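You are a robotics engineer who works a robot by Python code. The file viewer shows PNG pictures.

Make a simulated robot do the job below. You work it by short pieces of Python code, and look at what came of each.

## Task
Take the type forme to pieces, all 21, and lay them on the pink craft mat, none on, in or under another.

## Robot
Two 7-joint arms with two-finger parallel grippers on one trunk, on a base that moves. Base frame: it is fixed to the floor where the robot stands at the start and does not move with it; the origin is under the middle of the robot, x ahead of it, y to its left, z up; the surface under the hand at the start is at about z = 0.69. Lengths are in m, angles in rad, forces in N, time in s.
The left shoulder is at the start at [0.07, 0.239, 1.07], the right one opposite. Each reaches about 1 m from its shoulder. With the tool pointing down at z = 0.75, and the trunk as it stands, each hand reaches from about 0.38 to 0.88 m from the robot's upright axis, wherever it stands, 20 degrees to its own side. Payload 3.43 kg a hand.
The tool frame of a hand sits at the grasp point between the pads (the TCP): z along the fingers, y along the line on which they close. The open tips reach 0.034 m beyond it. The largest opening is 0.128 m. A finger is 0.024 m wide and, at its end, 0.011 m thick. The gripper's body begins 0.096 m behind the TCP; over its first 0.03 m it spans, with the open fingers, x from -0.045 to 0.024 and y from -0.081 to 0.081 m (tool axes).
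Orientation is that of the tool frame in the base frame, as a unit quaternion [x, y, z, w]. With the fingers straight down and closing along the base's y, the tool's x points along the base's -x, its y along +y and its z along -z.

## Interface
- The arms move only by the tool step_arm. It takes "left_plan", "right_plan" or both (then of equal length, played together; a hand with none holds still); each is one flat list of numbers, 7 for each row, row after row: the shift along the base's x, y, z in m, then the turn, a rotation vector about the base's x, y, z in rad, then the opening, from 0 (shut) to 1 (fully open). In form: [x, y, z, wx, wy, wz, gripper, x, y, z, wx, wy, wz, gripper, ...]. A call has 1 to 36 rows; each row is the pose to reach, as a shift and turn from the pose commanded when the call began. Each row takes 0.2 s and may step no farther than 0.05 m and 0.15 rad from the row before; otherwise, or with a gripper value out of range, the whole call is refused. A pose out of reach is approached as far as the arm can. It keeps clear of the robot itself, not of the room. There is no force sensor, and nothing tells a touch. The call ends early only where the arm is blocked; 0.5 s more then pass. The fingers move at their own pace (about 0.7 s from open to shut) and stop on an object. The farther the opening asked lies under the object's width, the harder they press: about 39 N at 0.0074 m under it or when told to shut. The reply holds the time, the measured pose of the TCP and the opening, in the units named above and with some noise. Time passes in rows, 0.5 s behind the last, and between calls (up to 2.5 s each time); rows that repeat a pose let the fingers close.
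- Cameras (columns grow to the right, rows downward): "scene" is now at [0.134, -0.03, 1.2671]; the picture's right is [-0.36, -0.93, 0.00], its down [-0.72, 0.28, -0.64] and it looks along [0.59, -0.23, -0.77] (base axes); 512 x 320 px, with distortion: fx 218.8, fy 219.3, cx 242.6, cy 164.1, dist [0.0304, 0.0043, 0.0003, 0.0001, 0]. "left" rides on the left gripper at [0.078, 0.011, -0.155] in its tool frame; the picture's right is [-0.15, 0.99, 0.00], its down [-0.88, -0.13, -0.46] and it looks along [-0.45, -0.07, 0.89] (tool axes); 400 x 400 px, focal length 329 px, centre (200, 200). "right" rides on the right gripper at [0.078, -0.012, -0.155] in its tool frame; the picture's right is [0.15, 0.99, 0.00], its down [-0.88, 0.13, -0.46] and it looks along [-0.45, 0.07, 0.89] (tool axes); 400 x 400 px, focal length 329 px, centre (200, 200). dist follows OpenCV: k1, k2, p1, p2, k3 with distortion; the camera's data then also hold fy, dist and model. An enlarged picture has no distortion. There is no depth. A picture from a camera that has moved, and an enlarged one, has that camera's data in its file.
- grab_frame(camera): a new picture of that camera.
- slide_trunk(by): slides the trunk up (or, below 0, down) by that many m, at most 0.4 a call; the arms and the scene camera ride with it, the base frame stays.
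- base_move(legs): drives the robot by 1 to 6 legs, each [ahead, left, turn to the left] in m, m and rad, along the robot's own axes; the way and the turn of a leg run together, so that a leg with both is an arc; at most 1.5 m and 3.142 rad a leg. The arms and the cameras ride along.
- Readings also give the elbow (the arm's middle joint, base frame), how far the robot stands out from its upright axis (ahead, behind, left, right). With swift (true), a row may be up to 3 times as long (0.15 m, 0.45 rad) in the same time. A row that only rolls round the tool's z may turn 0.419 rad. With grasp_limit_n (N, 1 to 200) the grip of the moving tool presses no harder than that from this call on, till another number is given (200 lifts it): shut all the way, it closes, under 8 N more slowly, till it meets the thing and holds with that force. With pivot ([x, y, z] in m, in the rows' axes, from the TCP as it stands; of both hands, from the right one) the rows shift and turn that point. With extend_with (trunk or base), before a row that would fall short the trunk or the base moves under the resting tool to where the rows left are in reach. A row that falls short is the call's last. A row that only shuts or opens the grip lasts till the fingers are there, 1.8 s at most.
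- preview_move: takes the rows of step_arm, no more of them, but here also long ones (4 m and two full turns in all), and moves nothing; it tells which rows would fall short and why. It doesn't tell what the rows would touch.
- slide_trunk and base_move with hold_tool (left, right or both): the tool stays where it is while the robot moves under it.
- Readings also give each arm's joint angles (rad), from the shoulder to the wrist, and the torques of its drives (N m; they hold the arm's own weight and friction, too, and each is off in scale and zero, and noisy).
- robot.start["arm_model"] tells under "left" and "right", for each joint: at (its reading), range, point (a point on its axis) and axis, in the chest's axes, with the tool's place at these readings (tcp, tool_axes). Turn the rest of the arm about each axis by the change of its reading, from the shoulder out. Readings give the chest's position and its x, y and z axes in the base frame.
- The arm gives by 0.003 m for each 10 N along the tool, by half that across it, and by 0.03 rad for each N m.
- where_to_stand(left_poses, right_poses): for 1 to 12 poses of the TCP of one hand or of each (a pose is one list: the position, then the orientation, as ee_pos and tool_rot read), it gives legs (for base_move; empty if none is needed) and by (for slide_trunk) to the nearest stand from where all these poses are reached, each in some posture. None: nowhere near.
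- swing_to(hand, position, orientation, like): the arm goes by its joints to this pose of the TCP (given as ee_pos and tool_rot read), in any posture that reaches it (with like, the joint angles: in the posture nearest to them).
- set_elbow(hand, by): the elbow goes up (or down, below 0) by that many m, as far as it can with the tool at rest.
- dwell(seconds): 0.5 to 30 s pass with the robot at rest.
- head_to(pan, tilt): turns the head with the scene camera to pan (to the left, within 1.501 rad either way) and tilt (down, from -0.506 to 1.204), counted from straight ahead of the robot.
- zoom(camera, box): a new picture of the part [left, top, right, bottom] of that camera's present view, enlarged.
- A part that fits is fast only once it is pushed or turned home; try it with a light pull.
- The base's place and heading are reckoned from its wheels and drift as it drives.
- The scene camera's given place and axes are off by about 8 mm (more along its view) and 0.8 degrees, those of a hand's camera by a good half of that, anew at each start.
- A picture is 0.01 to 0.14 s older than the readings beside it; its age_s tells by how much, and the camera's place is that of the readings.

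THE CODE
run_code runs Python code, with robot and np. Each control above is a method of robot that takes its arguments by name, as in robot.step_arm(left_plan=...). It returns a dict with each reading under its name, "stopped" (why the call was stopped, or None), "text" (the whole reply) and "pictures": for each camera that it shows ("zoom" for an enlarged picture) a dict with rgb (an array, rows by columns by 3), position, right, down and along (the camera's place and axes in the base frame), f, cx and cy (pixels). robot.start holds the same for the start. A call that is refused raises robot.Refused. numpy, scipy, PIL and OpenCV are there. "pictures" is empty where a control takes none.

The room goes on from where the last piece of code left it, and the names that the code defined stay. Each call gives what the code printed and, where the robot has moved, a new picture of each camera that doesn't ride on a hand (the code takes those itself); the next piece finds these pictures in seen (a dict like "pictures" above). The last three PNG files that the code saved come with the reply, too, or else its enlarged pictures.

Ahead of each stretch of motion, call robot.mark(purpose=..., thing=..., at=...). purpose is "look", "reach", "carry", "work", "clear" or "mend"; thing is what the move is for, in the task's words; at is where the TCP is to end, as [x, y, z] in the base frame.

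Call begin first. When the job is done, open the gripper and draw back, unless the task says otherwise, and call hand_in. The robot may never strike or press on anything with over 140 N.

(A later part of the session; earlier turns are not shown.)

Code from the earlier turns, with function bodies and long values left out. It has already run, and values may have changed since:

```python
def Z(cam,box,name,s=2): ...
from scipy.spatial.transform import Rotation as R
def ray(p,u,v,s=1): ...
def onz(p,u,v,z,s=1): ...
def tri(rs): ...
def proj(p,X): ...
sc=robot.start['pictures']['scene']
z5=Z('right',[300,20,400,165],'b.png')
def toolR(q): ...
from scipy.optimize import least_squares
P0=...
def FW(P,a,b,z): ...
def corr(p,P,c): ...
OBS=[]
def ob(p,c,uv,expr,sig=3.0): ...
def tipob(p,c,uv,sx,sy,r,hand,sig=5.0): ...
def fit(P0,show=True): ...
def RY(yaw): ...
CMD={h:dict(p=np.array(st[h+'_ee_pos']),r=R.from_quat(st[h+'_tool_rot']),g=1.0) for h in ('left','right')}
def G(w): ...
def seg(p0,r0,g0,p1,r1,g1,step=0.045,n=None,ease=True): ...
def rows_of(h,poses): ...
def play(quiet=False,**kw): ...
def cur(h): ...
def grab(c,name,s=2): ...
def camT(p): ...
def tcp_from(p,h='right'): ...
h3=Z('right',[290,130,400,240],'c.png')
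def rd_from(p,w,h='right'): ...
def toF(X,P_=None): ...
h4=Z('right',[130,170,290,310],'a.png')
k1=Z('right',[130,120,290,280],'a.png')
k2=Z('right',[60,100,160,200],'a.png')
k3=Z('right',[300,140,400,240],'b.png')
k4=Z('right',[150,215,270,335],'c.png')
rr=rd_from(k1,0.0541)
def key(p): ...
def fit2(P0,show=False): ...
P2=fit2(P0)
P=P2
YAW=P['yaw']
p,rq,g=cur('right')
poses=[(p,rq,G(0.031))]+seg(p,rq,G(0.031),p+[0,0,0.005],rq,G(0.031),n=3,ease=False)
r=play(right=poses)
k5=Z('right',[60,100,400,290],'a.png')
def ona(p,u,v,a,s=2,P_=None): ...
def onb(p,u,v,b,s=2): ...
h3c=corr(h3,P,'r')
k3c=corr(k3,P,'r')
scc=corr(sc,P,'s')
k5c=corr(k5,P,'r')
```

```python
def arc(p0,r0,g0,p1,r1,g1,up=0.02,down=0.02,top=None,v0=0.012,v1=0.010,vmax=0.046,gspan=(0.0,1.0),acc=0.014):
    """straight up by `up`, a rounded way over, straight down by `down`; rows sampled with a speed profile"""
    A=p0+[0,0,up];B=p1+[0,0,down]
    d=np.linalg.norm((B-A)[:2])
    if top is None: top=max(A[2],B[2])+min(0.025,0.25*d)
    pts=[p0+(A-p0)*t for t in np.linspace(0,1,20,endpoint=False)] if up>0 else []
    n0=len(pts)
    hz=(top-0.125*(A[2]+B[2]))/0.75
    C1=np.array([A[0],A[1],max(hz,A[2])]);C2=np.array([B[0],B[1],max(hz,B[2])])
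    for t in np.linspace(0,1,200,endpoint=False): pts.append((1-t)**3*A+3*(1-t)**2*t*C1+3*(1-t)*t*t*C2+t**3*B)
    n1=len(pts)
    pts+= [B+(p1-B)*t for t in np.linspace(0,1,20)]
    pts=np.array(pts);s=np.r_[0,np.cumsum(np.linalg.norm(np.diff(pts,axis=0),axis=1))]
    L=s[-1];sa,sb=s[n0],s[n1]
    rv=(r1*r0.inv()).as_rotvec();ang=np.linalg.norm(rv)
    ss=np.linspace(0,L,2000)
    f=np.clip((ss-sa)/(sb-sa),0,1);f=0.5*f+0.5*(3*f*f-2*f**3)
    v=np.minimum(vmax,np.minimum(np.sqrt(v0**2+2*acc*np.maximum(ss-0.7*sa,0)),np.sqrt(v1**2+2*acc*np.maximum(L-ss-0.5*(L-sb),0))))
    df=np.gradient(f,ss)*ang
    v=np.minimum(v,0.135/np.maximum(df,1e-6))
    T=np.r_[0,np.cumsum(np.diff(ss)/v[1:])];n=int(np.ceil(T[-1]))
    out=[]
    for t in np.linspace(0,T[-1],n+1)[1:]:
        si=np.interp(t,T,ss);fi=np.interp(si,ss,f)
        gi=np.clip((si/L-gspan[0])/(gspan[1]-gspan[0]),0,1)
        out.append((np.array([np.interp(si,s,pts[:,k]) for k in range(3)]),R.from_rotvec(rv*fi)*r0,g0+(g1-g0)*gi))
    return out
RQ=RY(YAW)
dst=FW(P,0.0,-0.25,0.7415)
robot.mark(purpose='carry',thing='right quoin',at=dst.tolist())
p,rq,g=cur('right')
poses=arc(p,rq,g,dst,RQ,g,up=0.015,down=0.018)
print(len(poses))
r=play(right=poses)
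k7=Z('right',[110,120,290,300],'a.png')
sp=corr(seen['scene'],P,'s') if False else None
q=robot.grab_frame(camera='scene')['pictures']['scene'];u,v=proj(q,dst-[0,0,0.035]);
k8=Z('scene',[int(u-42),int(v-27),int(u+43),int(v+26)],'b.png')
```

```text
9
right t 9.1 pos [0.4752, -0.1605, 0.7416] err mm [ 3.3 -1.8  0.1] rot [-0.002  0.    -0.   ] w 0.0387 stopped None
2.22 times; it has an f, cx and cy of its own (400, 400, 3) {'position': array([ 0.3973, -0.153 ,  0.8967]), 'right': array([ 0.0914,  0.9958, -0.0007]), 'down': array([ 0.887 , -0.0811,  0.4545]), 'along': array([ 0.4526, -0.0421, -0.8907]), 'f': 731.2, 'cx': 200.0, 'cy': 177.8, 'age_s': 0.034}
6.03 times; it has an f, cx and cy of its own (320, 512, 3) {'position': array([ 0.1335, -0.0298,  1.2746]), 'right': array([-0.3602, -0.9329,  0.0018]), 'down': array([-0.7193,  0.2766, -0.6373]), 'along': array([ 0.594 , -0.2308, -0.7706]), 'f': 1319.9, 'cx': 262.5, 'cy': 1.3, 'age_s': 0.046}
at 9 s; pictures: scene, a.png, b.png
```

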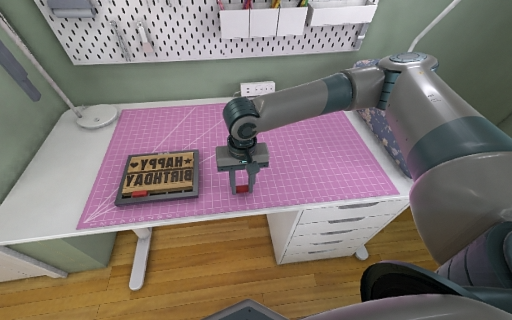

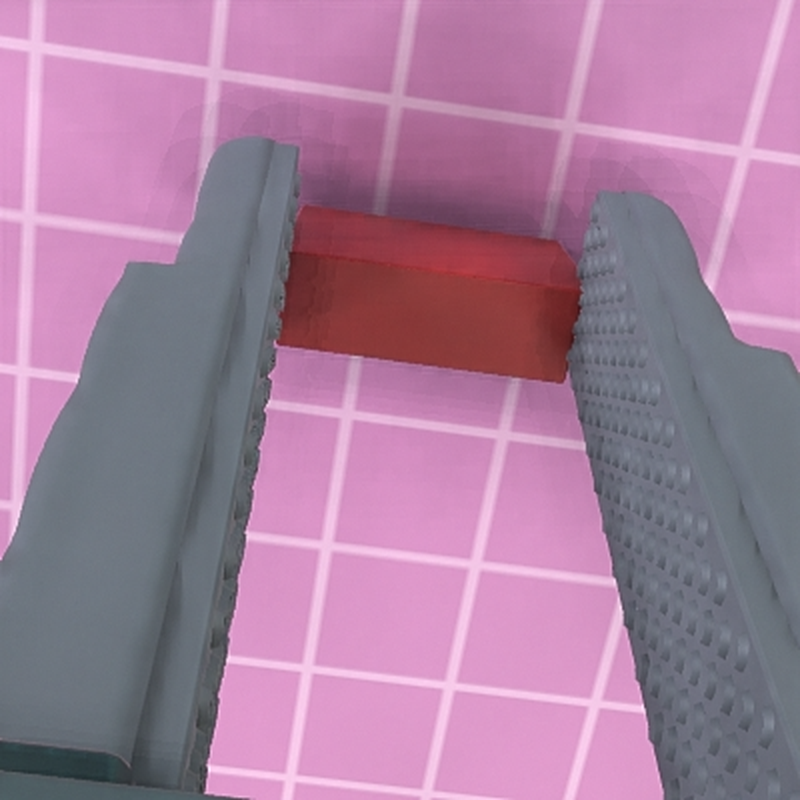

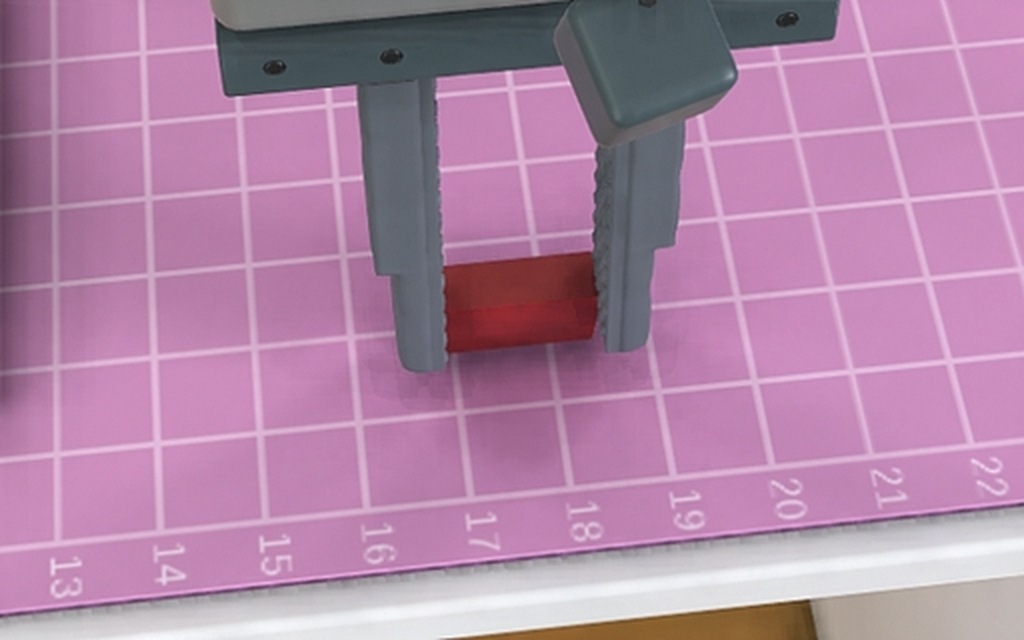

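```python
k7c=corr(k7,P,'r');k8c=corr(k8,P,'s')
t1=toF(onz(k7c,581,287,0.7416-0.034+0.0088,2));t2=toF(onz(k7c,564,382,0.7416-0.034+0.0088,2));t3=toF(onz(k7c,277,344,0.7416-0.034+0.0088,2))
print(t1,t2,t3, toF(tcp_from(k7)[0]))
print(ona(k7c,559,240,t1[0]),ona(k7c,302,206,t1[0]))
for z in (0.6948,):
    pts=[(34,45),(216,72),(397,99),(568,126),(745,153)]
    X=np.array([toF(onz(k7c,*uv,z,2)) for uv in pts]);print(X,np.diff(X[:,1]))
# grid in earlier pictures
X=np.array([toF(onz(corr(k2,P,'r'),*uv,P['zM'],2)) for uv in [(155,2),(497,47),(160,325),(165,615)]]);print(X)
X=np.array([toF(onz(corr(z5,P,'r'),*uv,P['zM'],2)) for uv in [(33,65),(126,108),(215,152),(305,196),(392,238),(478,279),(561,318)]]);print(X,np.diff(X[:,1]))
print(ona(k8c,596,298,t1[0]),ona(k8c,592,339,t1[0]),toF(onz(k8c,596,298,0.7164,2)),toF(onz(k8c,592,339,0.6948,2)))
```

```text
[ 0.0027 -0.2318  0.7164] [ 0.0169 -0.2312  0.7164] [ 0.0171 -0.2707  0.7164] [ 0.0038 -0.2506  0.7419]
[ 0.0027 -0.2332  0.7004] [ 0.0027 -0.2699  0.7014]
[[-0.0126 -0.3093  0.6948]
 [-0.0126 -0.2842  0.6948]
 [-0.0126 -0.2588  0.6948]
 [-0.0124 -0.2344  0.6948]
 [-0.0122 -0.2087  0.6948]] [0.0251 0.0254 0.0244 0.0257]
[[-0.0126 -0.1324  0.6948]
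 [-0.0131 -0.1069  0.6948]
 [ 0.0126 -0.1324  0.6948]
 [ 0.0378 -0.1322  0.6948]]
[[ 0.1133 -0.2852  0.6948]
 [ 0.1131 -0.2602  0.6948]
 [ 0.1134 -0.2355  0.6948]
 [ 0.1137 -0.2101  0.6948]
 [ 0.1138 -0.185   0.6948]
 [ 0.1138 -0.1599  0.6948]
 [ 0.1137 -0.1353  0.6948]] [0.025  0.0247 0.0254 0.025  0.0251 0.0246]
[ 0.0027 -0.271   0.7137] [ 0.0027 -0.2705  0.6948] [ 0.0009 -0.2707  0.7164] [ 0.0027 -0.2705  0.6948]
at 9 s; pictures: none, as the robot has not moved
```

```python
CMD['right']['p']=CMD['right']['p']+np.array([0.003,-0.001,0.0004])
robot.mark(purpose='clear',thing='right quoin',at=(CMD['right']['p']+[0,0,0.015]).tolist())
p,rq,g=cur('right')
r=play(right=[(p,rq,G(0.054))])
tq=FW(P,0.0155,0.050,0.7462)
robot.mark(purpose='reach',thing='left quoin',at=tq.tolist())
p,rq,g=cur('right')
r=play(right=arc(p,rq,g,tq+[0,0,0.016],RQ,G(0.054),up=0.015,down=0.003,v0=0.015,v1=0.015))
m1=Z('right',[100,100,340,340],'a.png')
print(toF(tcp_from(m1)[0]))
```

```text
right t 9.7 pos [0.4747, -0.1608, 0.7417] err mm [-0.2 -1.1 -0.2] rot [0.    0.004 0.004] w 0.0539 stopped None
right t 12.3 pos [0.5584, 0.1291, 0.7618] err mm [ 0.1  0.1 -0.4] rot [-0.002 -0.002 -0.   ] w 0.0539 stopped None
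1.67 times; it has an f, cx and cy of its own (400, 400, 3) {'position': array([0.4797, 0.1365, 0.9158]), 'right': array([ 0.0935,  0.9956, -0.0027]), 'down': array([ 0.8859, -0.082 ,  0.4566]), 'along': array([ 0.4544, -0.0451, -0.8897]), 'f': 548.4, 'cx': 166.7, 'cy': 166.7, 'age_s': 0.024}
[0.0153 0.0498 0.7612]
at 12 s; pictures: scene, a.png
```

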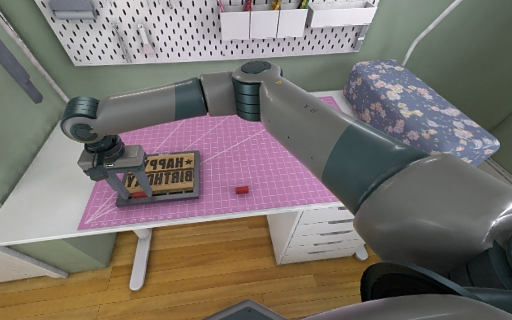

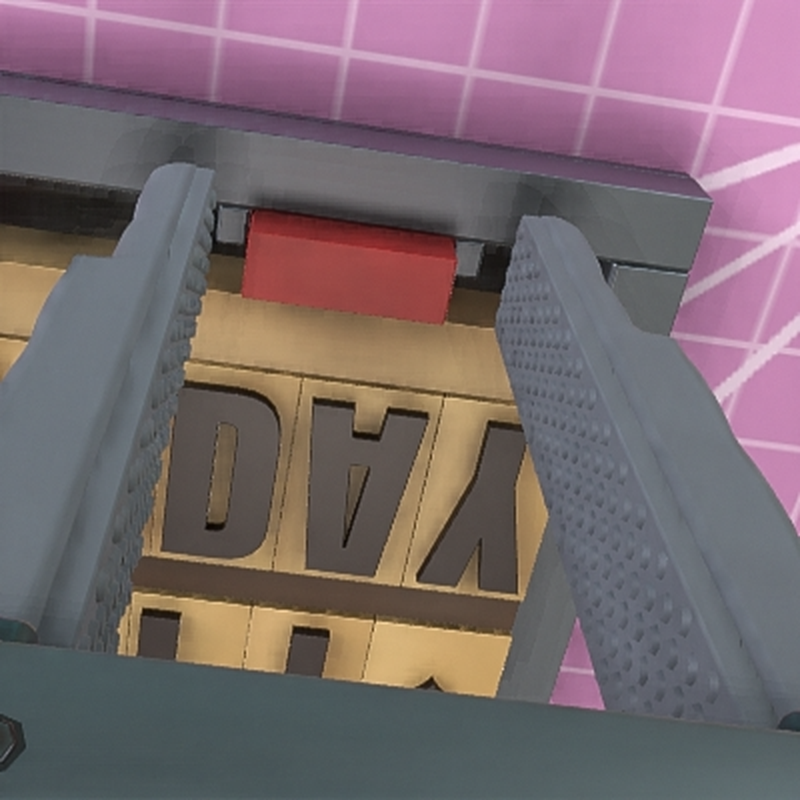

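```python
m1c=corr(m1,P,'r')
E=[]
for uv,e in [((249,233),'aq0,bq0,zQ'),((242,296),'aq1,bq0,zQ'),((457,260),'aq0,bq1,zQ'),((443,324),'aq1,bq1,zQ'),((712,198),'0,Wo,zR')]:
    X=np.array(eval(e,{},P));E.append(toF(onz(m1c,*uv,X[2],2))-X)
print(np.array(E))
if np.abs(np.mean(E,0)).max()<0.0025:
    p,rq,g=cur('right')
    r=play(right=seg(p,rq,g,tq,rq,g,n=2)+[(tq,rq,g),(tq,rq,G(0.031))])
    if r['right_width']>0.037:
        dst=FW(P,0.0,-0.175,0.7422)
        robot.mark(purpose='carry',thing='left quoin',at=dst.tolist())
        p,rq,g=cur('right')
        r=play(right=arc(p,rq,g,dst,RQ,g,up=0.022,down=0.018,v0=0.007))
        k7=Z('right',[110,120,290,300],'a.png')
        k8=Z('scene',[108,145,256,215],'b.png')
```

```text
[[ 0.0008 -0.0015  0.    ]
 [ 0.0001 -0.0014  0.    ]
 [ 0.0004 -0.0015  0.    ]
 [ 0.0002 -0.0015  0.    ]
 [ 0.0002 -0.0016  0.    ]]
right t 13.7 pos [0.5573, 0.1297, 0.7468] err mm [-1.   0.7  0.6] rot [-0.002 -0.004 -0.   ] w 0.0386 stopped None
right t 16.4 pos [0.4891, -0.086, 0.7409] err mm [-0.6 -0.2 -1.3] rot [-0.    -0.002 -0.   ] w 0.0386 stopped None
2.22 times; it has an f, cx and cy of its own (400, 400, 3) {'position': array([ 0.4116, -0.0796,  0.8958]), 'right': array([ 0.091 ,  0.9958, -0.0006]), 'down': array([ 0.8864, -0.0807,  0.4558]), 'along': array([ 0.4539, -0.042 , -0.8901]), 'f': 731.2, 'cx': 200.0, 'cy': 177.8, 'age_s': 0.029}
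3.50 times; it has an f, cx and cy of its own (320, 512, 3) {'position': array([ 0.1337, -0.0294,  1.2765]), 'right': array([-0.3602, -0.9329,  0.0021]), 'down': array([-0.7195,  0.2763, -0.6372]), 'along': array([ 0.5939, -0.231 , -0.7707]), 'f': 765.0, 'cx': 464.9, 'cy': 104.6, 'age_s': 0.04}
at 16 s; pictures: scene, a.png, b.png
```

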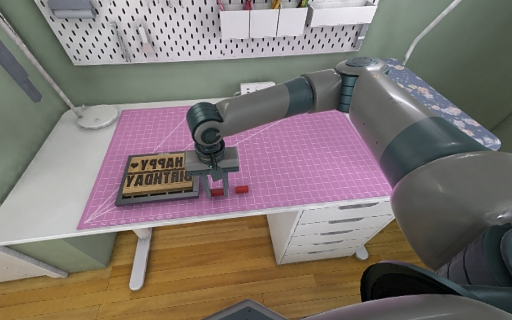

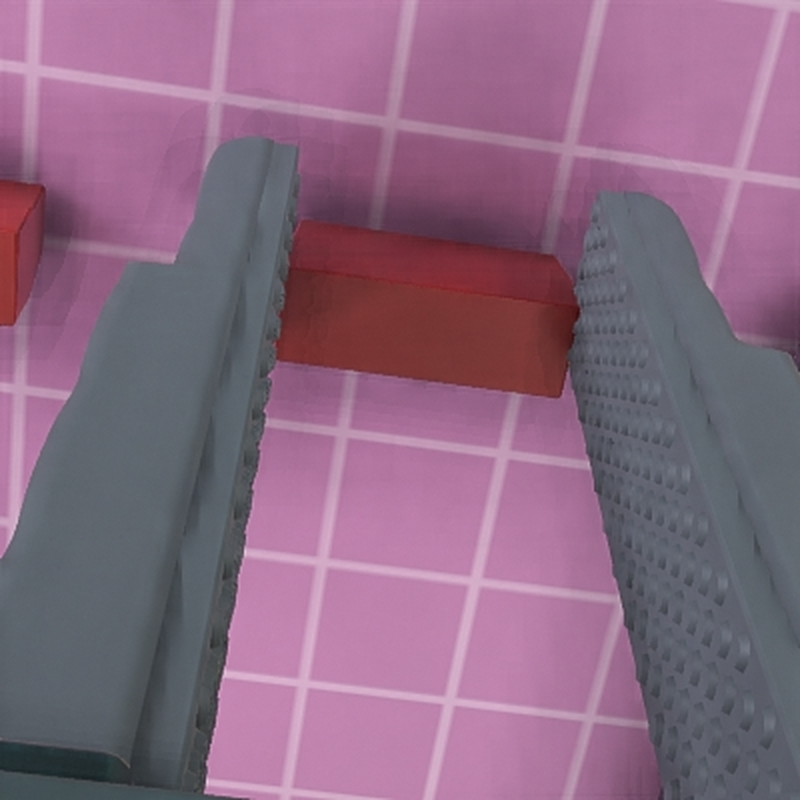

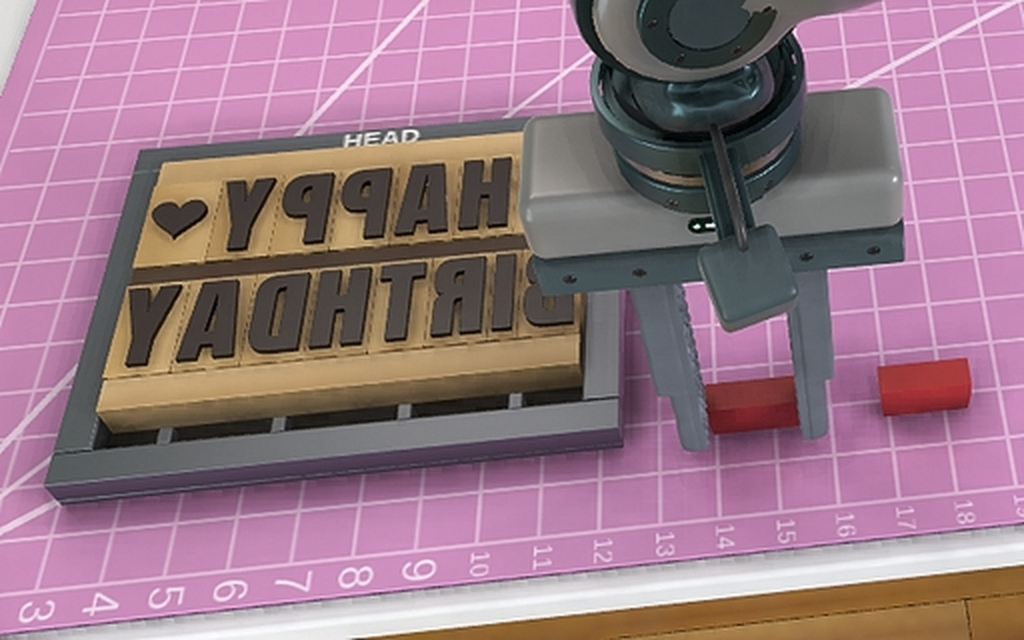

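```python
RL=RY(YAW+np.pi/2)
tB=FW(P,0.071,-0.091,P['zU']+0.034)
p,rq,g=cur('right')
poses=arc(p,rq,G(0.054),tB+[0,0,0.014],RL,G(0.054),up=0.016,down=0.003,v0=0.015,v1=0.015,top=0.78)
print(len(poses),robot.preview_move(right_plan=rows_of('right',poses))['text'])
robot.mark(purpose='clear',thing='left quoin',at=(p+[0,0,0.015]).tolist())
r=play(right=[(p,rq,G(0.054))])
robot.mark(purpose='reach',thing='sort B',at=tB.tolist())
r=play(right=poses)
print(r['text'])
n1=Z('right',[100,100,320,320],'a.png')
n0,_=grab('right','b.png')
print(toF(tcp_from(n1)[0]))
```

```text
13 every row is in reach
right t 17.0 pos [0.4898, -0.0875, 0.7415] err mm [ 0.1 -1.7 -0.7] rot [-0.002  0.     0.002] w 0.0535 stopped None
right t 20.3 pos [0.5788, -0.0195, 0.7627] err mm [ 0.1  1.7 -2.2] rot [0.003 0.002 0.002] w 0.0535 stopped None
t: 20.3
left_ee_pos: [0.6591, 0.2925, 1.0318]
left_tool_rot: [0.0, 1.0, 0.0, -0.001]
left_width: 0.1282
left_joint angles: [1.674, 0.689, -1.218, 1.463, 1.606, -1.991, 0.794]
left_joint torques: [19.6, -1.34, 8.83, -0.66, 0.16, 0.39, 0.6]
left_elbow: [0.413, 0.4852, 1.1317]
right_ee_pos: [0.5788, -0.0195, 0.7627]
right_tool_rot: [-0.618, 0.786, 0.002, 0.0]
right_width: 0.0535
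right_joint angles: [1.478, 0.325, -1.667, 1.71, 1.464, -1.454, 0.063]
right_joint torques: [27.86, -0.27, 10.0, 2.85, -0.3, -0.3, -0.16]
right_elbow: [0.4834, -0.3475, 1.0421]
right joints allow a turn about the tool's z of: [2.967, -2.967]
trunk travel left (down, up): [-0.562, 0.378]
robot x, y, heading: [0.0021, 0.0008, 0.0]
stands out: [0.719, 0.299, 0.574, 0.41]
chest position: [0.0056, 0.0003, 1.0843]
chest axes: [[1.0, 0.0, -0.0047], [0.0, 1.0, -0.0009], [0.0047, 0.0009, 1.0]]
head pan, tilt: [-0.368, 0.876]
1.82 times; it has an f, cx and cy of its own (400, 400, 3) {'position': array([ 0.5718, -0.0993,  0.9166]), 'right': array([-0.9957,  0.0917, -0.    ]), 'down': array([0.0815, 0.8858, 0.4569]), 'along': array([ 0.0419,  0.455 , -0.8896]), 'f': 598.3, 'cx': 181.8, 'cy': 181.8, 'age_s': 0.033}
[ 0.0711 -0.0906  0.762 ]
at 20 s; pictures: scene, a.png, b.png
```

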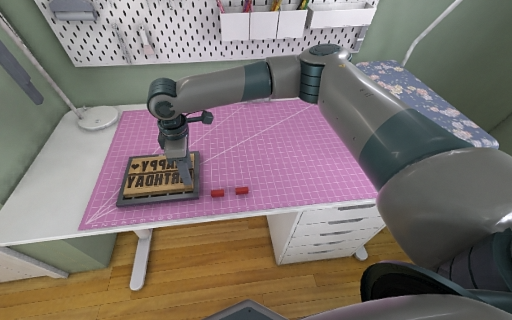

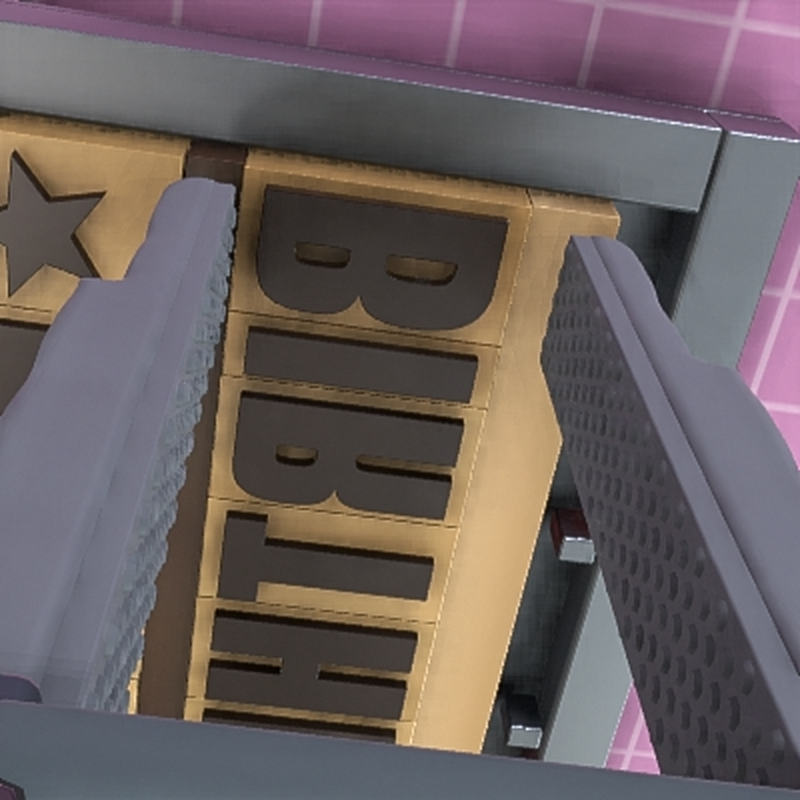

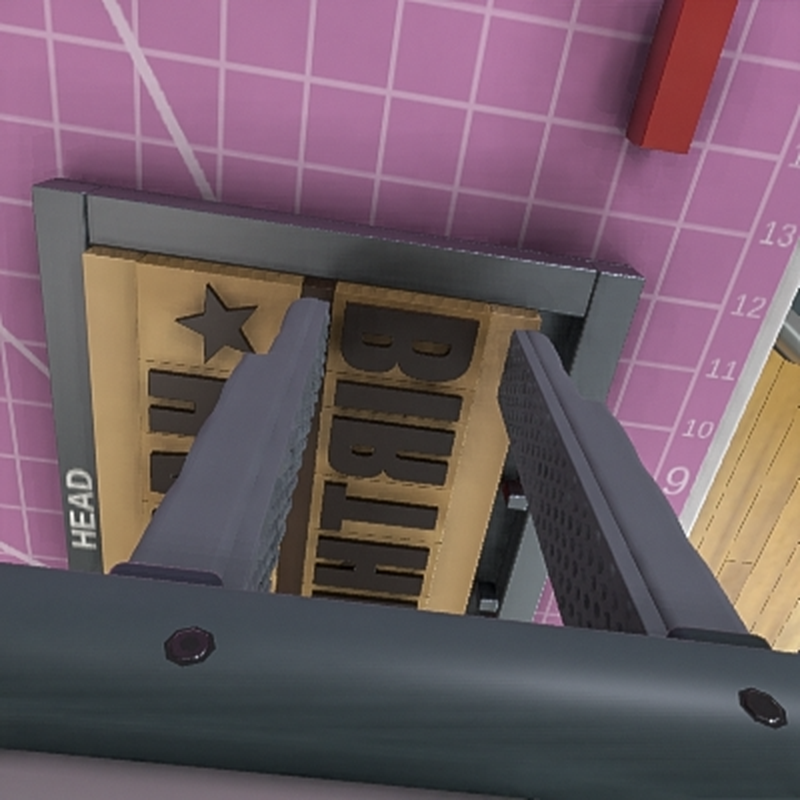

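```python
n2=Z('right',[0,70,100,170],'a.png')
n3=Z('right',[235,110,335,210],'b.png')
n4=Z('right',[125,120,225,220],'c.png')
```

```text
4.00 times; it has an f, cx and cy of its own (400, 400, 3) {'position': array([ 0.5718, -0.0993,  0.9166]), 'right': array([-0.9957,  0.0917, -0.    ]), 'down': array([0.0815, 0.8858, 0.4569]), 'along': array([ 0.0419,  0.455 , -0.8896]), 'f': 1316.2, 'cx': 800.0, 'cy': 520.0, 'age_s': 0.033}
4.00 times; it has an f, cx and cy of its own (400, 400, 3) {'position': array([ 0.5718, -0.0993,  0.9166]), 'right': array([-0.9957,  0.0917, -0.    ]), 'down': array([0.0815, 0.8858, 0.4569]), 'along': array([ 0.0419,  0.455 , -0.8896]), 'f': 1316.2, 'cx': -140.0, 'cy': 360.0, 'age_s': 0.033}
4.00 times; it has an f, cx and cy of its own (400, 400, 3) {'position': array([ 0.5718, -0.0993,  0.9166]), 'right': array([-0.9957,  0.0917, -0.    ]), 'down': array([0.0815, 0.8858, 0.4569]), 'along': array([ 0.0419,  0.455 , -0.8896]), 'f': 1316.2, 'cx': 300.0, 'cy': 320.0, 'age_s': 0.033}
at 20 s; pictures: a.png, b.png, c.png
```

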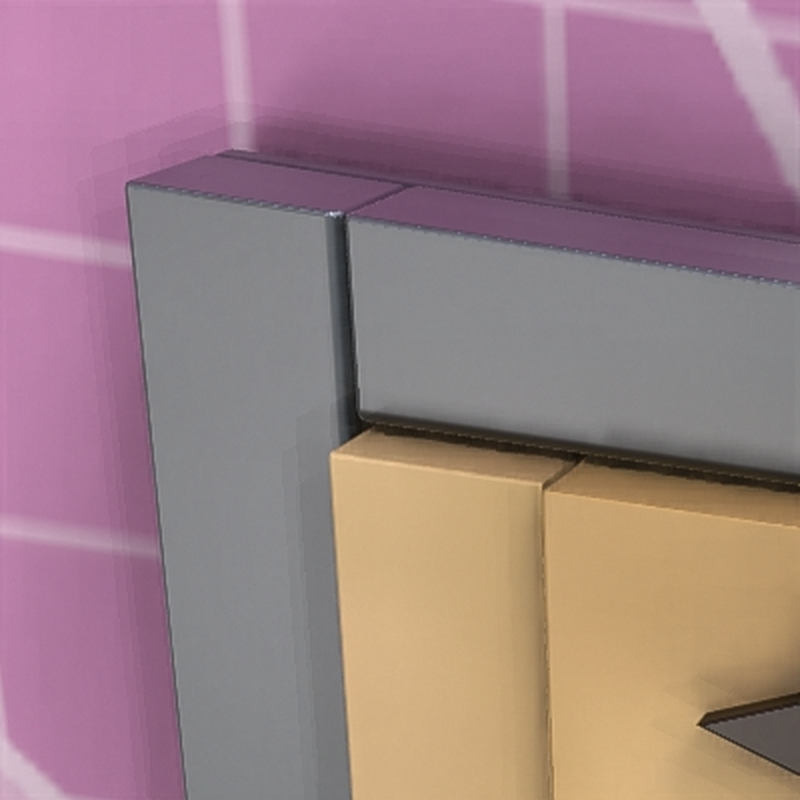

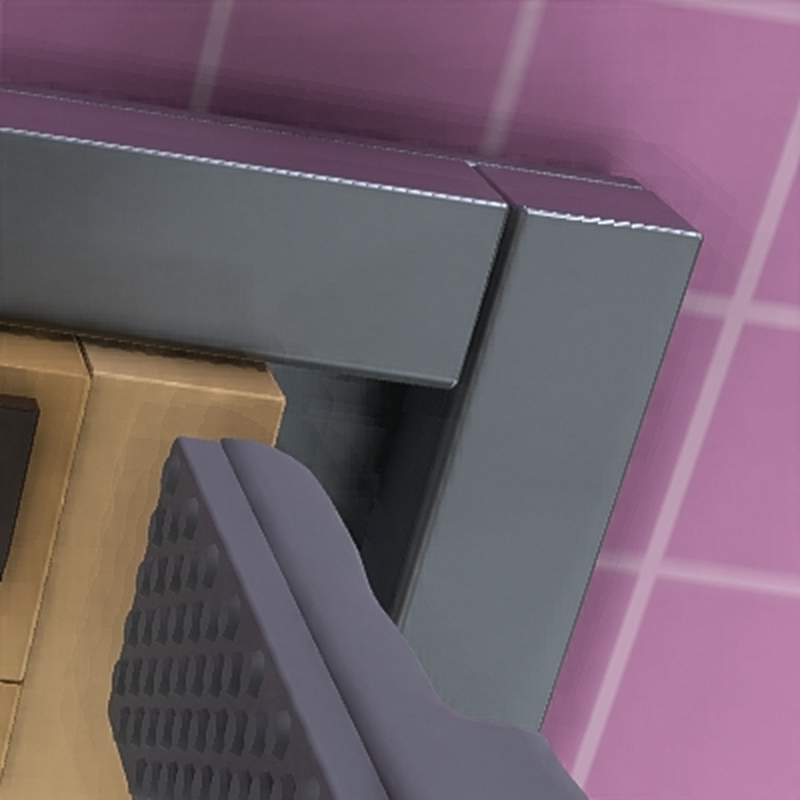

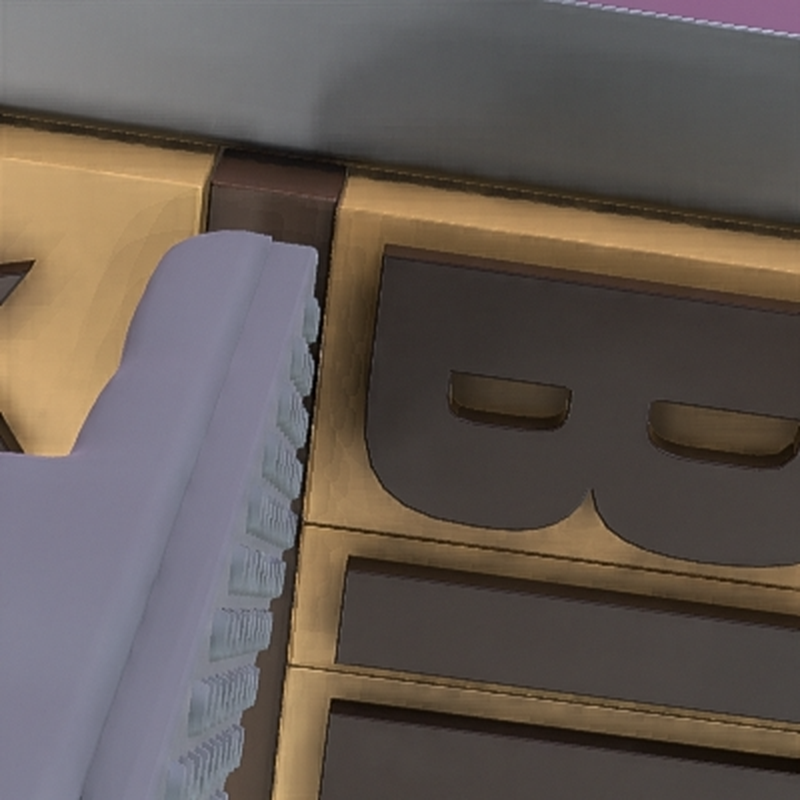

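```python
for uv,e in [((126,184),'La,-Wo,zR'),((230,149),'La,-Wo,zM'),((330,455),'a5,-Wi,zU'),((547,490),'a4,-Wi,zS')]: ob(n2,'r',uv,e)
for uv,e in [((703,235),'0,-Wo,zR'),((634,178),'0,-Wo,zM'),((513,206),'ar,-Wo,zR'),((285,399),'a0,-Wi,zU'),((91,376),'a1,-Wi,zS')]: ob(n3,'r',uv,e)
for uv,e in [((203,187),'a3,-Wi,zS'),((338,206),'a2,-Wi,zS'),((303,522),'a2,bBI,zS'),((289,665),'a2,bIR,zS')]: ob(n4,'r',uv,e)
for uv,e in [((211,497),'a2,bRT,zS'),((457,528),'a1,bRT,zS'),((197,596),'a2,bTH,zS'),((436,624),'a1,bTH,zS'),((487,409),'a1,bIR,zS')]: ob(n1,'r',uv,e)
for uv,e in [((249,233),'aq0,bq0,zQ'),((242,296),'aq1,bq0,zQ'),((457,260),'aq0,bq1,zQ'),((443,324),'aq1,bq1,zQ'),((712,198),'0,Wo,zR')]: ob(m1,'r',uv,e)
rr=rd_from(n1,0.0537)
tipob(n4,'r',(318,248),1,-1,rr,'right');tipob(n3,'r',(177,436),1,1,rr,'right');tipob(n3,'r',(107,712),-1,1,rr,'right')
P3=fit2(P0)
def locate(obs,P_=None,h='right',verbose=True):
    """obs: list of (picture,(u,v),(a,b,z)); gives the TCP in the forme frame by the picture, and by the reading"""
    P_=P_ or P
    def res(x):
        r=[];Rr=R.from_rotvec(x[3:]).as_matrix()
        for p,uv,X in obs:
            q=corr(p,P_,h[0]);q['position']=q['position']+x[:3]
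            for n in ('right','down','along'): q[n]=Rr@q[n]
            r+=list((((proj(q,FW(P_,*X))+.5)*2-.5)-uv)/2.0)
        return np.r_[r,x[:3]/0.002,x[3:]/0.002]
    s=least_squares(res,np.zeros(6),x_scale=1e-3)
    p=obs[0][0];T,Rt=tcp_from(p,h);Rr=R.from_rotvec(s.x[3:]).as_matrix()
    tip=T+Rt@[0,0,0.034]
    tip2=p['position']+s.x[:3]+Rr@(tip-p['position'])
    if verbose: print('rms px',(2*np.sqrt(np.mean(s.fun[:-6]**2))).round(1),'tip by picture',toF(tip2,P_),'by reading',toF(tip,P_),'rot',s.x[3:].round(4))
    return toF(tip2,P_)
def E_(e,P_=None): return np.array(eval(e,{},P_ or P),float)
obsn=[(o[0],o[2],E_(o[5],P3)) for o in OBS if key(o[0])==key(n1) and o[5]!='tip']
locate(obsn,P3)
print(toF(CMD['right']['p'],P3)-[0,0,0.034])
```

```text
s 0,-Wo,zR [932. 507.] [ 1.3 -3.6]
s aq0,bq1,zQ [387. 448.] [-0.   4.1]
s aq0,bq0,zQ [578. 430.] [-2.1  3.5]
s aq0,-bq0,zQ [860. 402.] [-0.5  3.6]
s 0,-Wo,zM [698. 598.] [1.2 3.3]
l 0,Wo,zM [700.  68.] [ 1.6 -4.4]
l a0,Wi,zU [508. 365.] [-0.4  3.4]
l a1,Wi,zS [515. 527.] [-4.1  5.1]
r tip [553. 630.] [ -5.1 -11.9]
r tip [323. 158.] [-1.6 -4.6]
r a1,Wi,zS [652. 590.] [1.2 4. ]
r tip [415. 712.] [0.9 6.3]
r aq0,-bq0,zQ [559. 327.] [-0.   3.1]
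r aT0,bT0,zF [571. 147.] [ 3.2 -1.4]
r a4,-Wi,zS [547. 490.] [-5.8  0.1]
r a1,bRT,zS [457. 528.] [3.5 0.2]
[(np.float64(0.4537), np.float64(0.0397), np.float64(0.9613)), (np.float64(0.4581), np.float64(0.0392), np.float64(0.9015)), (np.float64(0.4797), np.float64(0.1365), np.float64(0.9158)), (np.float64(0.5718), np.float64(-0.0993), np.float64(0.9166)), (np.float64(0.5837), np.float64(0.3058), np.float64(1.1871)), (np.float64(0.5875), np.float64(-0.2945), np.float64(1.1859))]
{'x0': (0.5317, 0.0007), 'y0': (0.0839, 0.0006), 'yaw': (-0.2394, 0.0018), 'zR': (0.7103, 0.0012), 'zM': (0.6939, 0.0012), 'zS': (0.7176, 0.0012), 'zF': (0.7204, 0.0012), 'zQ': (0.7199, 0.0012), 'La': (0.1897, 0.0005), 'Wo': (0.1182, 0.0004), 'Wi': (0.1018, 0.0003), 'ar': (0.0155, 0.0001), 'a0': (0.0307, 0.0002), 'a1': (0.0468, 0.0002), 'a2': (0.0968, 0.0003), 'a3': (0.1072, 0.0003), 'a4': (0.1573, 0.0005), 'a5': (0.1736, 0.0005), 'aq0': (0.0162, 0.0002), 'aq1': (0.03, 0.0002), 'bq0': (0.0302, 0.0001), 'bq1': (0.0699, 0.0003), 'ag': (0.024, 0.05), 'tw': (0.0118, 0.0001), 'ty': (0.0648, 0.0002), 's0': (0.0006, 0.002), 's1': (0.0043, 0.0023), 's2': (0.0003, 0.0019), 's3': (0.0067, 0.003), 's4': (-0.001, 0.0028), 's5': (-0.0071, 0.0019), 'l0': (-0.0024, 0.0008), 'l1': (0.0002, 0.0008), 'l2': (0.0048, 0.0007), 'l3': (0.0028, 0.0038), 'l4': (0.0007, 0.0037), 'l5': (0.0039, 0.0014), 'r0': (-0.0051, 0.0004), 'r1': (0.0001, 0.0006), 'r2': (0.0033, 0.0008), 'r3': (0.0074, 0.0028), 'r4': (0.001, 0.0021), 'r5': (-0.002, 0.0015), 'zU': (0.7161, 0.0012), 'bIR': (-0.0616, 0.0002), 'bRT': (-0.0344, 0.0002), 'bTH': (-0.0099, 0.0002), 'bBI': (-0.0747, 0.0003), 'bT0': (-0.0266, 0.0003), 'bT1': (-0.0175, 0.0002), 'aT0': (0.0513, 0.0003), 'aT1': (0.093, 0.0005), 'bT2': (-0.0321, 0.0002), 'bT3': (-0.0121, 0.0003), 'o0_0':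 (0.0014, 0.0007), 'o0_1': (-0.0002, 0.0006), 'o0_2': (0.0001, 0.0006), 'o0_3': (0.0004, 0.0017), 'o0_4': (0.0002, 0.0018), 'o0_5': (0.0002, 0.0013), 'o1_0': (-0.0003, 0.0007), 'o1_1': (-0.0005, 0.0007), 'o1_2': (-0.0013, 0.0007), 'o1_3': (-0.0007, 0.0018), 'o1_4': (0.0016, 0.0023), 'o1_5': (0.0002, 0.0013), 'o2_0': (-0.0, 0.0007), 'o2_1': (0.0012, 0.0008), 'o2_2': (0.0001, 0.0008), 'o2_3': (0.0008, 0.0021), 'o2_4': (-0.0001, 0.0019), 'o2_5': (-0.0, 0.0019), 'o3_0': (-0.0008, 0.0008), 'o3_1': (0.0003, 0.0007), 'o3_2': (0.0005, 0.0007), 'o3_3': (0.0025, 0.0029), 'o3_4': (0.0018, 0.0024), 'o3_5': (0.0002, 0.0013), 'o4_0': (0.0003, 0.0009), 'o4_1': (-0.0004, 0.001), 'o4_2': (0.0, 0.0008), 'o4_3': (-0.0002, 0.0018), 'o4_4': (0.0001, 0.0018), 'o4_5': (0.0001, 0.0017), 'o5_0': (-0.0001, 0.0009), 'o5_1': (-0.0, 0.0009), 'o5_2': (0.0003, 0.0009), 'o5_3': (0.0001, 0.0017), 'o5_4': (0.0, 0.0017), 'o5_5': (-0.0, 0.0017)}
rms px 1.7 tip by picture [ 0.0694 -0.09    0.7287] by reading [ 0.0707 -0.0904  0.728 ] rot [0.0021 0.0017 0.0003]
[ 0.0705 -0.0909  0.7309]
at 20 s; pictures: none, as the robot has not moved
```

```python
P=P3;YAW=P['yaw']
p,rq,g=cur('right')
t=FW(P,0.0719,-0.0909,0.7155+0.034)
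mid=t+[0,0,0.008]
r=play(right=[(mid,rq,g),(t+[0,0,0.003],rq,g),(t,rq,g)])
print(r['right_joint torques'])
n2=Z('right',[0,70,100,170],'a.png')
n3=Z('right',[235,110,335,210],'b.png')
n4=Z('right',[125,120,225,220],'c.png')
```

```text
right t 21.2 pos [0.5789, -0.0199, 0.7523] err mm [-1.1  1.6  2.8] rot [-0.001 -0.008 -0.001] w 0.0535 stopped None
[22.68, -0.68, 7.41, 2.63, -0.12, 0.05, -0.21]
4.00 times; it has an f, cx and cy of its own (400, 400, 3) {'position': array([ 0.5714, -0.0985,  0.9075]), 'right': array([-0.9957,  0.0922, -0.0104]), 'down': array([0.0774, 0.8864, 0.4565]), 'along': array([ 0.0513,  0.4537, -0.8897]), 'f': 1316.2, 'cx': 800.0, 'cy': 520.0, 'age_s': 0.048}
4.00 times; it has an f, cx and cy of its own (400, 400, 3) {'position': array([ 0.5714, -0.0985,  0.9075]), 'right': array([-0.9957,  0.0922, -0.0104]), 'down': array([0.0774, 0.8864, 0.4565]), 'along': array([ 0.0513,  0.4537, -0.8897]), 'f': 1316.2, 'cx': -140.0, 'cy': 360.0, 'age_s': 0.048}
4.00 times; it has an f, cx and cy of its own (400, 400, 3) {'position': array([ 0.5714, -0.0985,  0.9075]), 'right': array([-0.9957,  0.0922, -0.0104]), 'down': array([0.0774, 0.8864, 0.4565]), 'along': array([ 0.0513,  0.4537, -0.8897]), 'f': 1316.2, 'cx': 300.0, 'cy': 320.0, 'age_s': 0.048}
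at 21 s; pictures: scene, a.png, b.png, c.png
```

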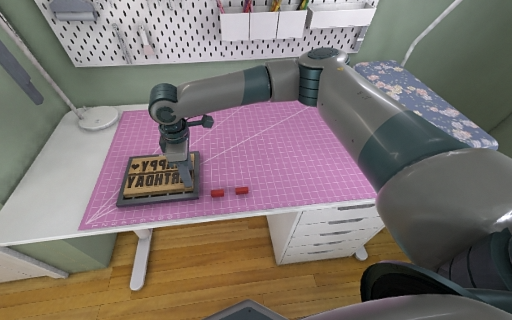

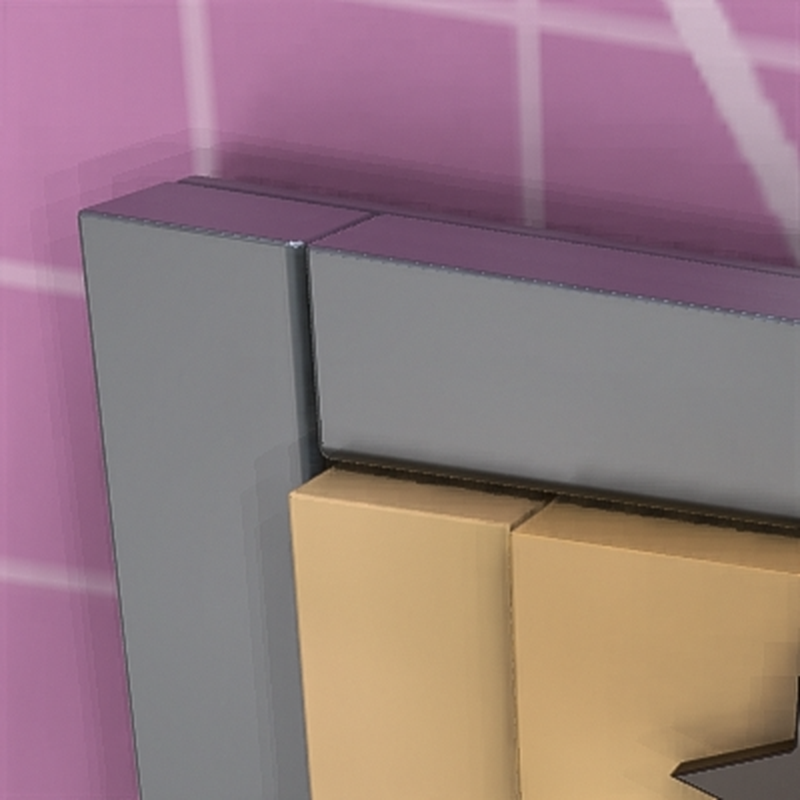

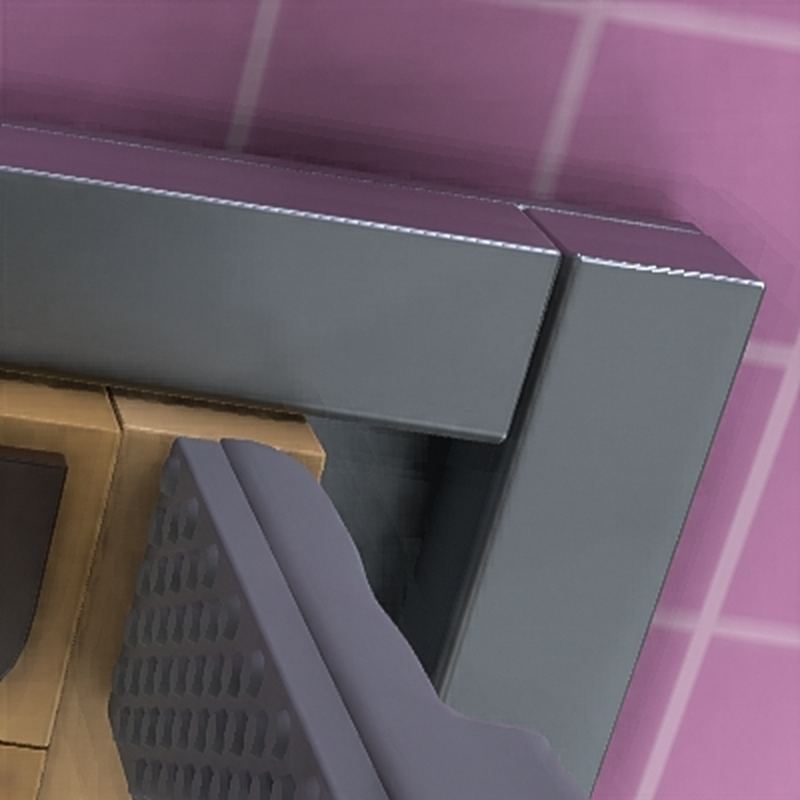

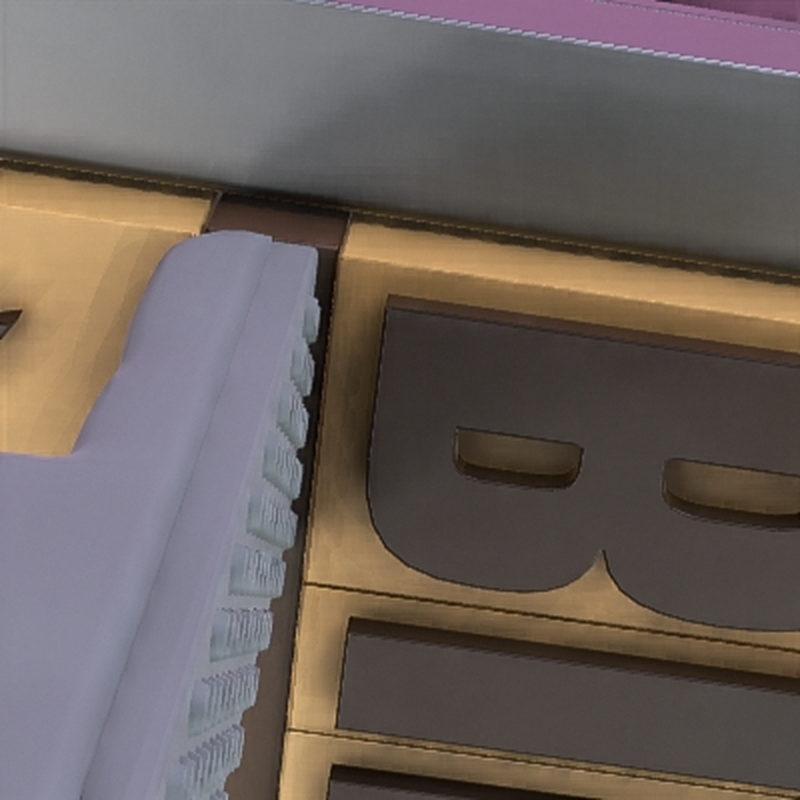

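```python
obsn=[(n2,(79,212),E_('La,-Wo,zR')),(n2,(188,176),E_('La,-Wo,zM')),(n2,(290,494),E_('a5,-Wi,zU')),(n3,(766,285),E_('0,-Wo,zR')),(n3,(692,223),E_('0,-Wo,zM')),(n3,(567,253),E_('ar,-Wo,zR')),(n3,(326,455),E_('a0,-Wi,zU')),(n3,(122,430),E_('a1,-Wi,zS')),
(n4,(341,255),E_('a2,-Wi,zS')),(n4,(302,583),E_('a2,bBI,zS')),(n4,(286,730),E_('a2,bIR,zS'))]
locate(obsn)
print({k:round(P[k],4) for k in ('zU','zS','zF','zR')})
```

```text
rms px 1.5 tip by picture [ 0.0704 -0.0903  0.7178] by reading [ 0.0721 -0.0895  0.7189] rot [0.     0.0017 0.0006]
{'zU': np.float64(0.7161), 'zS': np.float64(0.7176), 'zF': np.float64(0.7204), 'zR': np.float64(0.7103)}
at 21 s; pictures: none, as the robot has not moved
```

```python
p,rq,g=cur('right')
t=p+[0,0,0.0015]
r=play(right=[(t,rq,g),(t,rq,G(0.036))],grasp_limit_n=15)
print(r['right_joint torques'])
n1=Z('right',[110,110,290,290],'a.png')
```

```text
right t 22.0 pos [0.5791, -0.0196, 0.7526] err mm [-0.9  1.9  1.6] rot [ 0.001 -0.004 -0.001] w 0.0456 stopped None
[25.12, 0.83, 7.27, 0.94, -0.65, 0.12, -0.24]
2.22 times; it has an f, cx and cy of its own (400, 400, 3) {'position': array([ 0.5707, -0.0982,  0.9076]), 'right': array([-0.9957,  0.0932, -0.0062]), 'down': array([0.08  , 0.8854, 0.4579]), 'along': array([ 0.0482,  0.4554, -0.889 ]), 'f': 731.2, 'cx': 200.0, 'cy': 200.0, 'age_s': 0.028}
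at 22 s; pictures: scene, a.png
```

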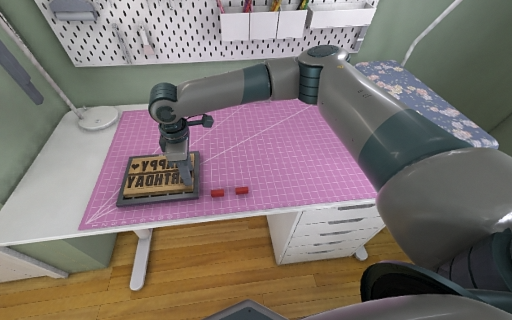

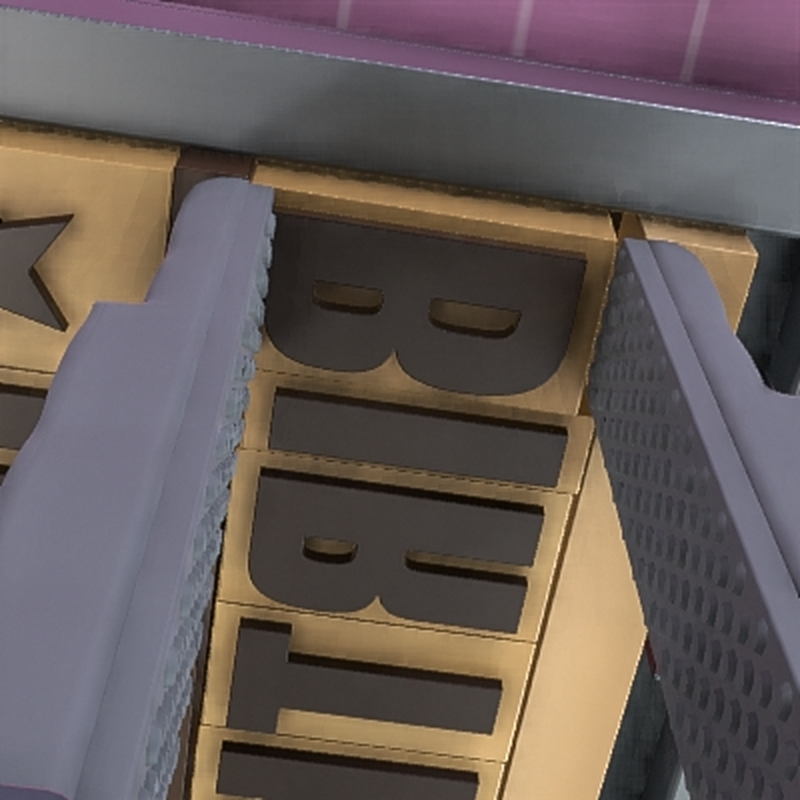

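```python
p,rq,g=cur('right')
robot.mark(purpose='carry',thing='sort B',at=FW(P,0.075,-0.46,0.747).tolist())
r=play(right=seg(p,rq,g,p+[0,0,0.009],rq,g,n=3,ease=False))
n1=Z('right',[90,100,310,320],'a.png')
k8=Z('scene',[108,150,214,216],'b.png')
```

```text
right t 23.0 pos [0.5803, -0.0207, 0.7573] err mm [ 0.3  0.8 -2.7] rot [ 0.     0.    -0.001] w 0.0452 stopped None
1.82 times; it has an f, cx and cy of its own (400, 400, 3) {'position': array([ 0.5722, -0.0983,  0.9132]), 'right': array([-0.9955,  0.0953, -0.0001]), 'down': array([0.0848, 0.8867, 0.4545]), 'along': array([ 0.0434,  0.4524, -0.8907]), 'f': 598.3, 'cx': 200.0, 'cy': 181.8, 'age_s': 0.025}
4.87 times; it has an f, cx and cy of its own (320, 512, 3) {'position': array([ 0.1339, -0.0288,  1.2821]), 'right': array([-0.3601, -0.9329,  0.0025]), 'down': array([-0.7196,  0.276 , -0.6372]), 'along': array([ 0.5938, -0.2313, -0.7707]), 'f': 1065.8, 'cx': 649.4, 'cy': 68.5, 'age_s': 0.037}
at 23 s; pictures: scene, a.png, b.png
```

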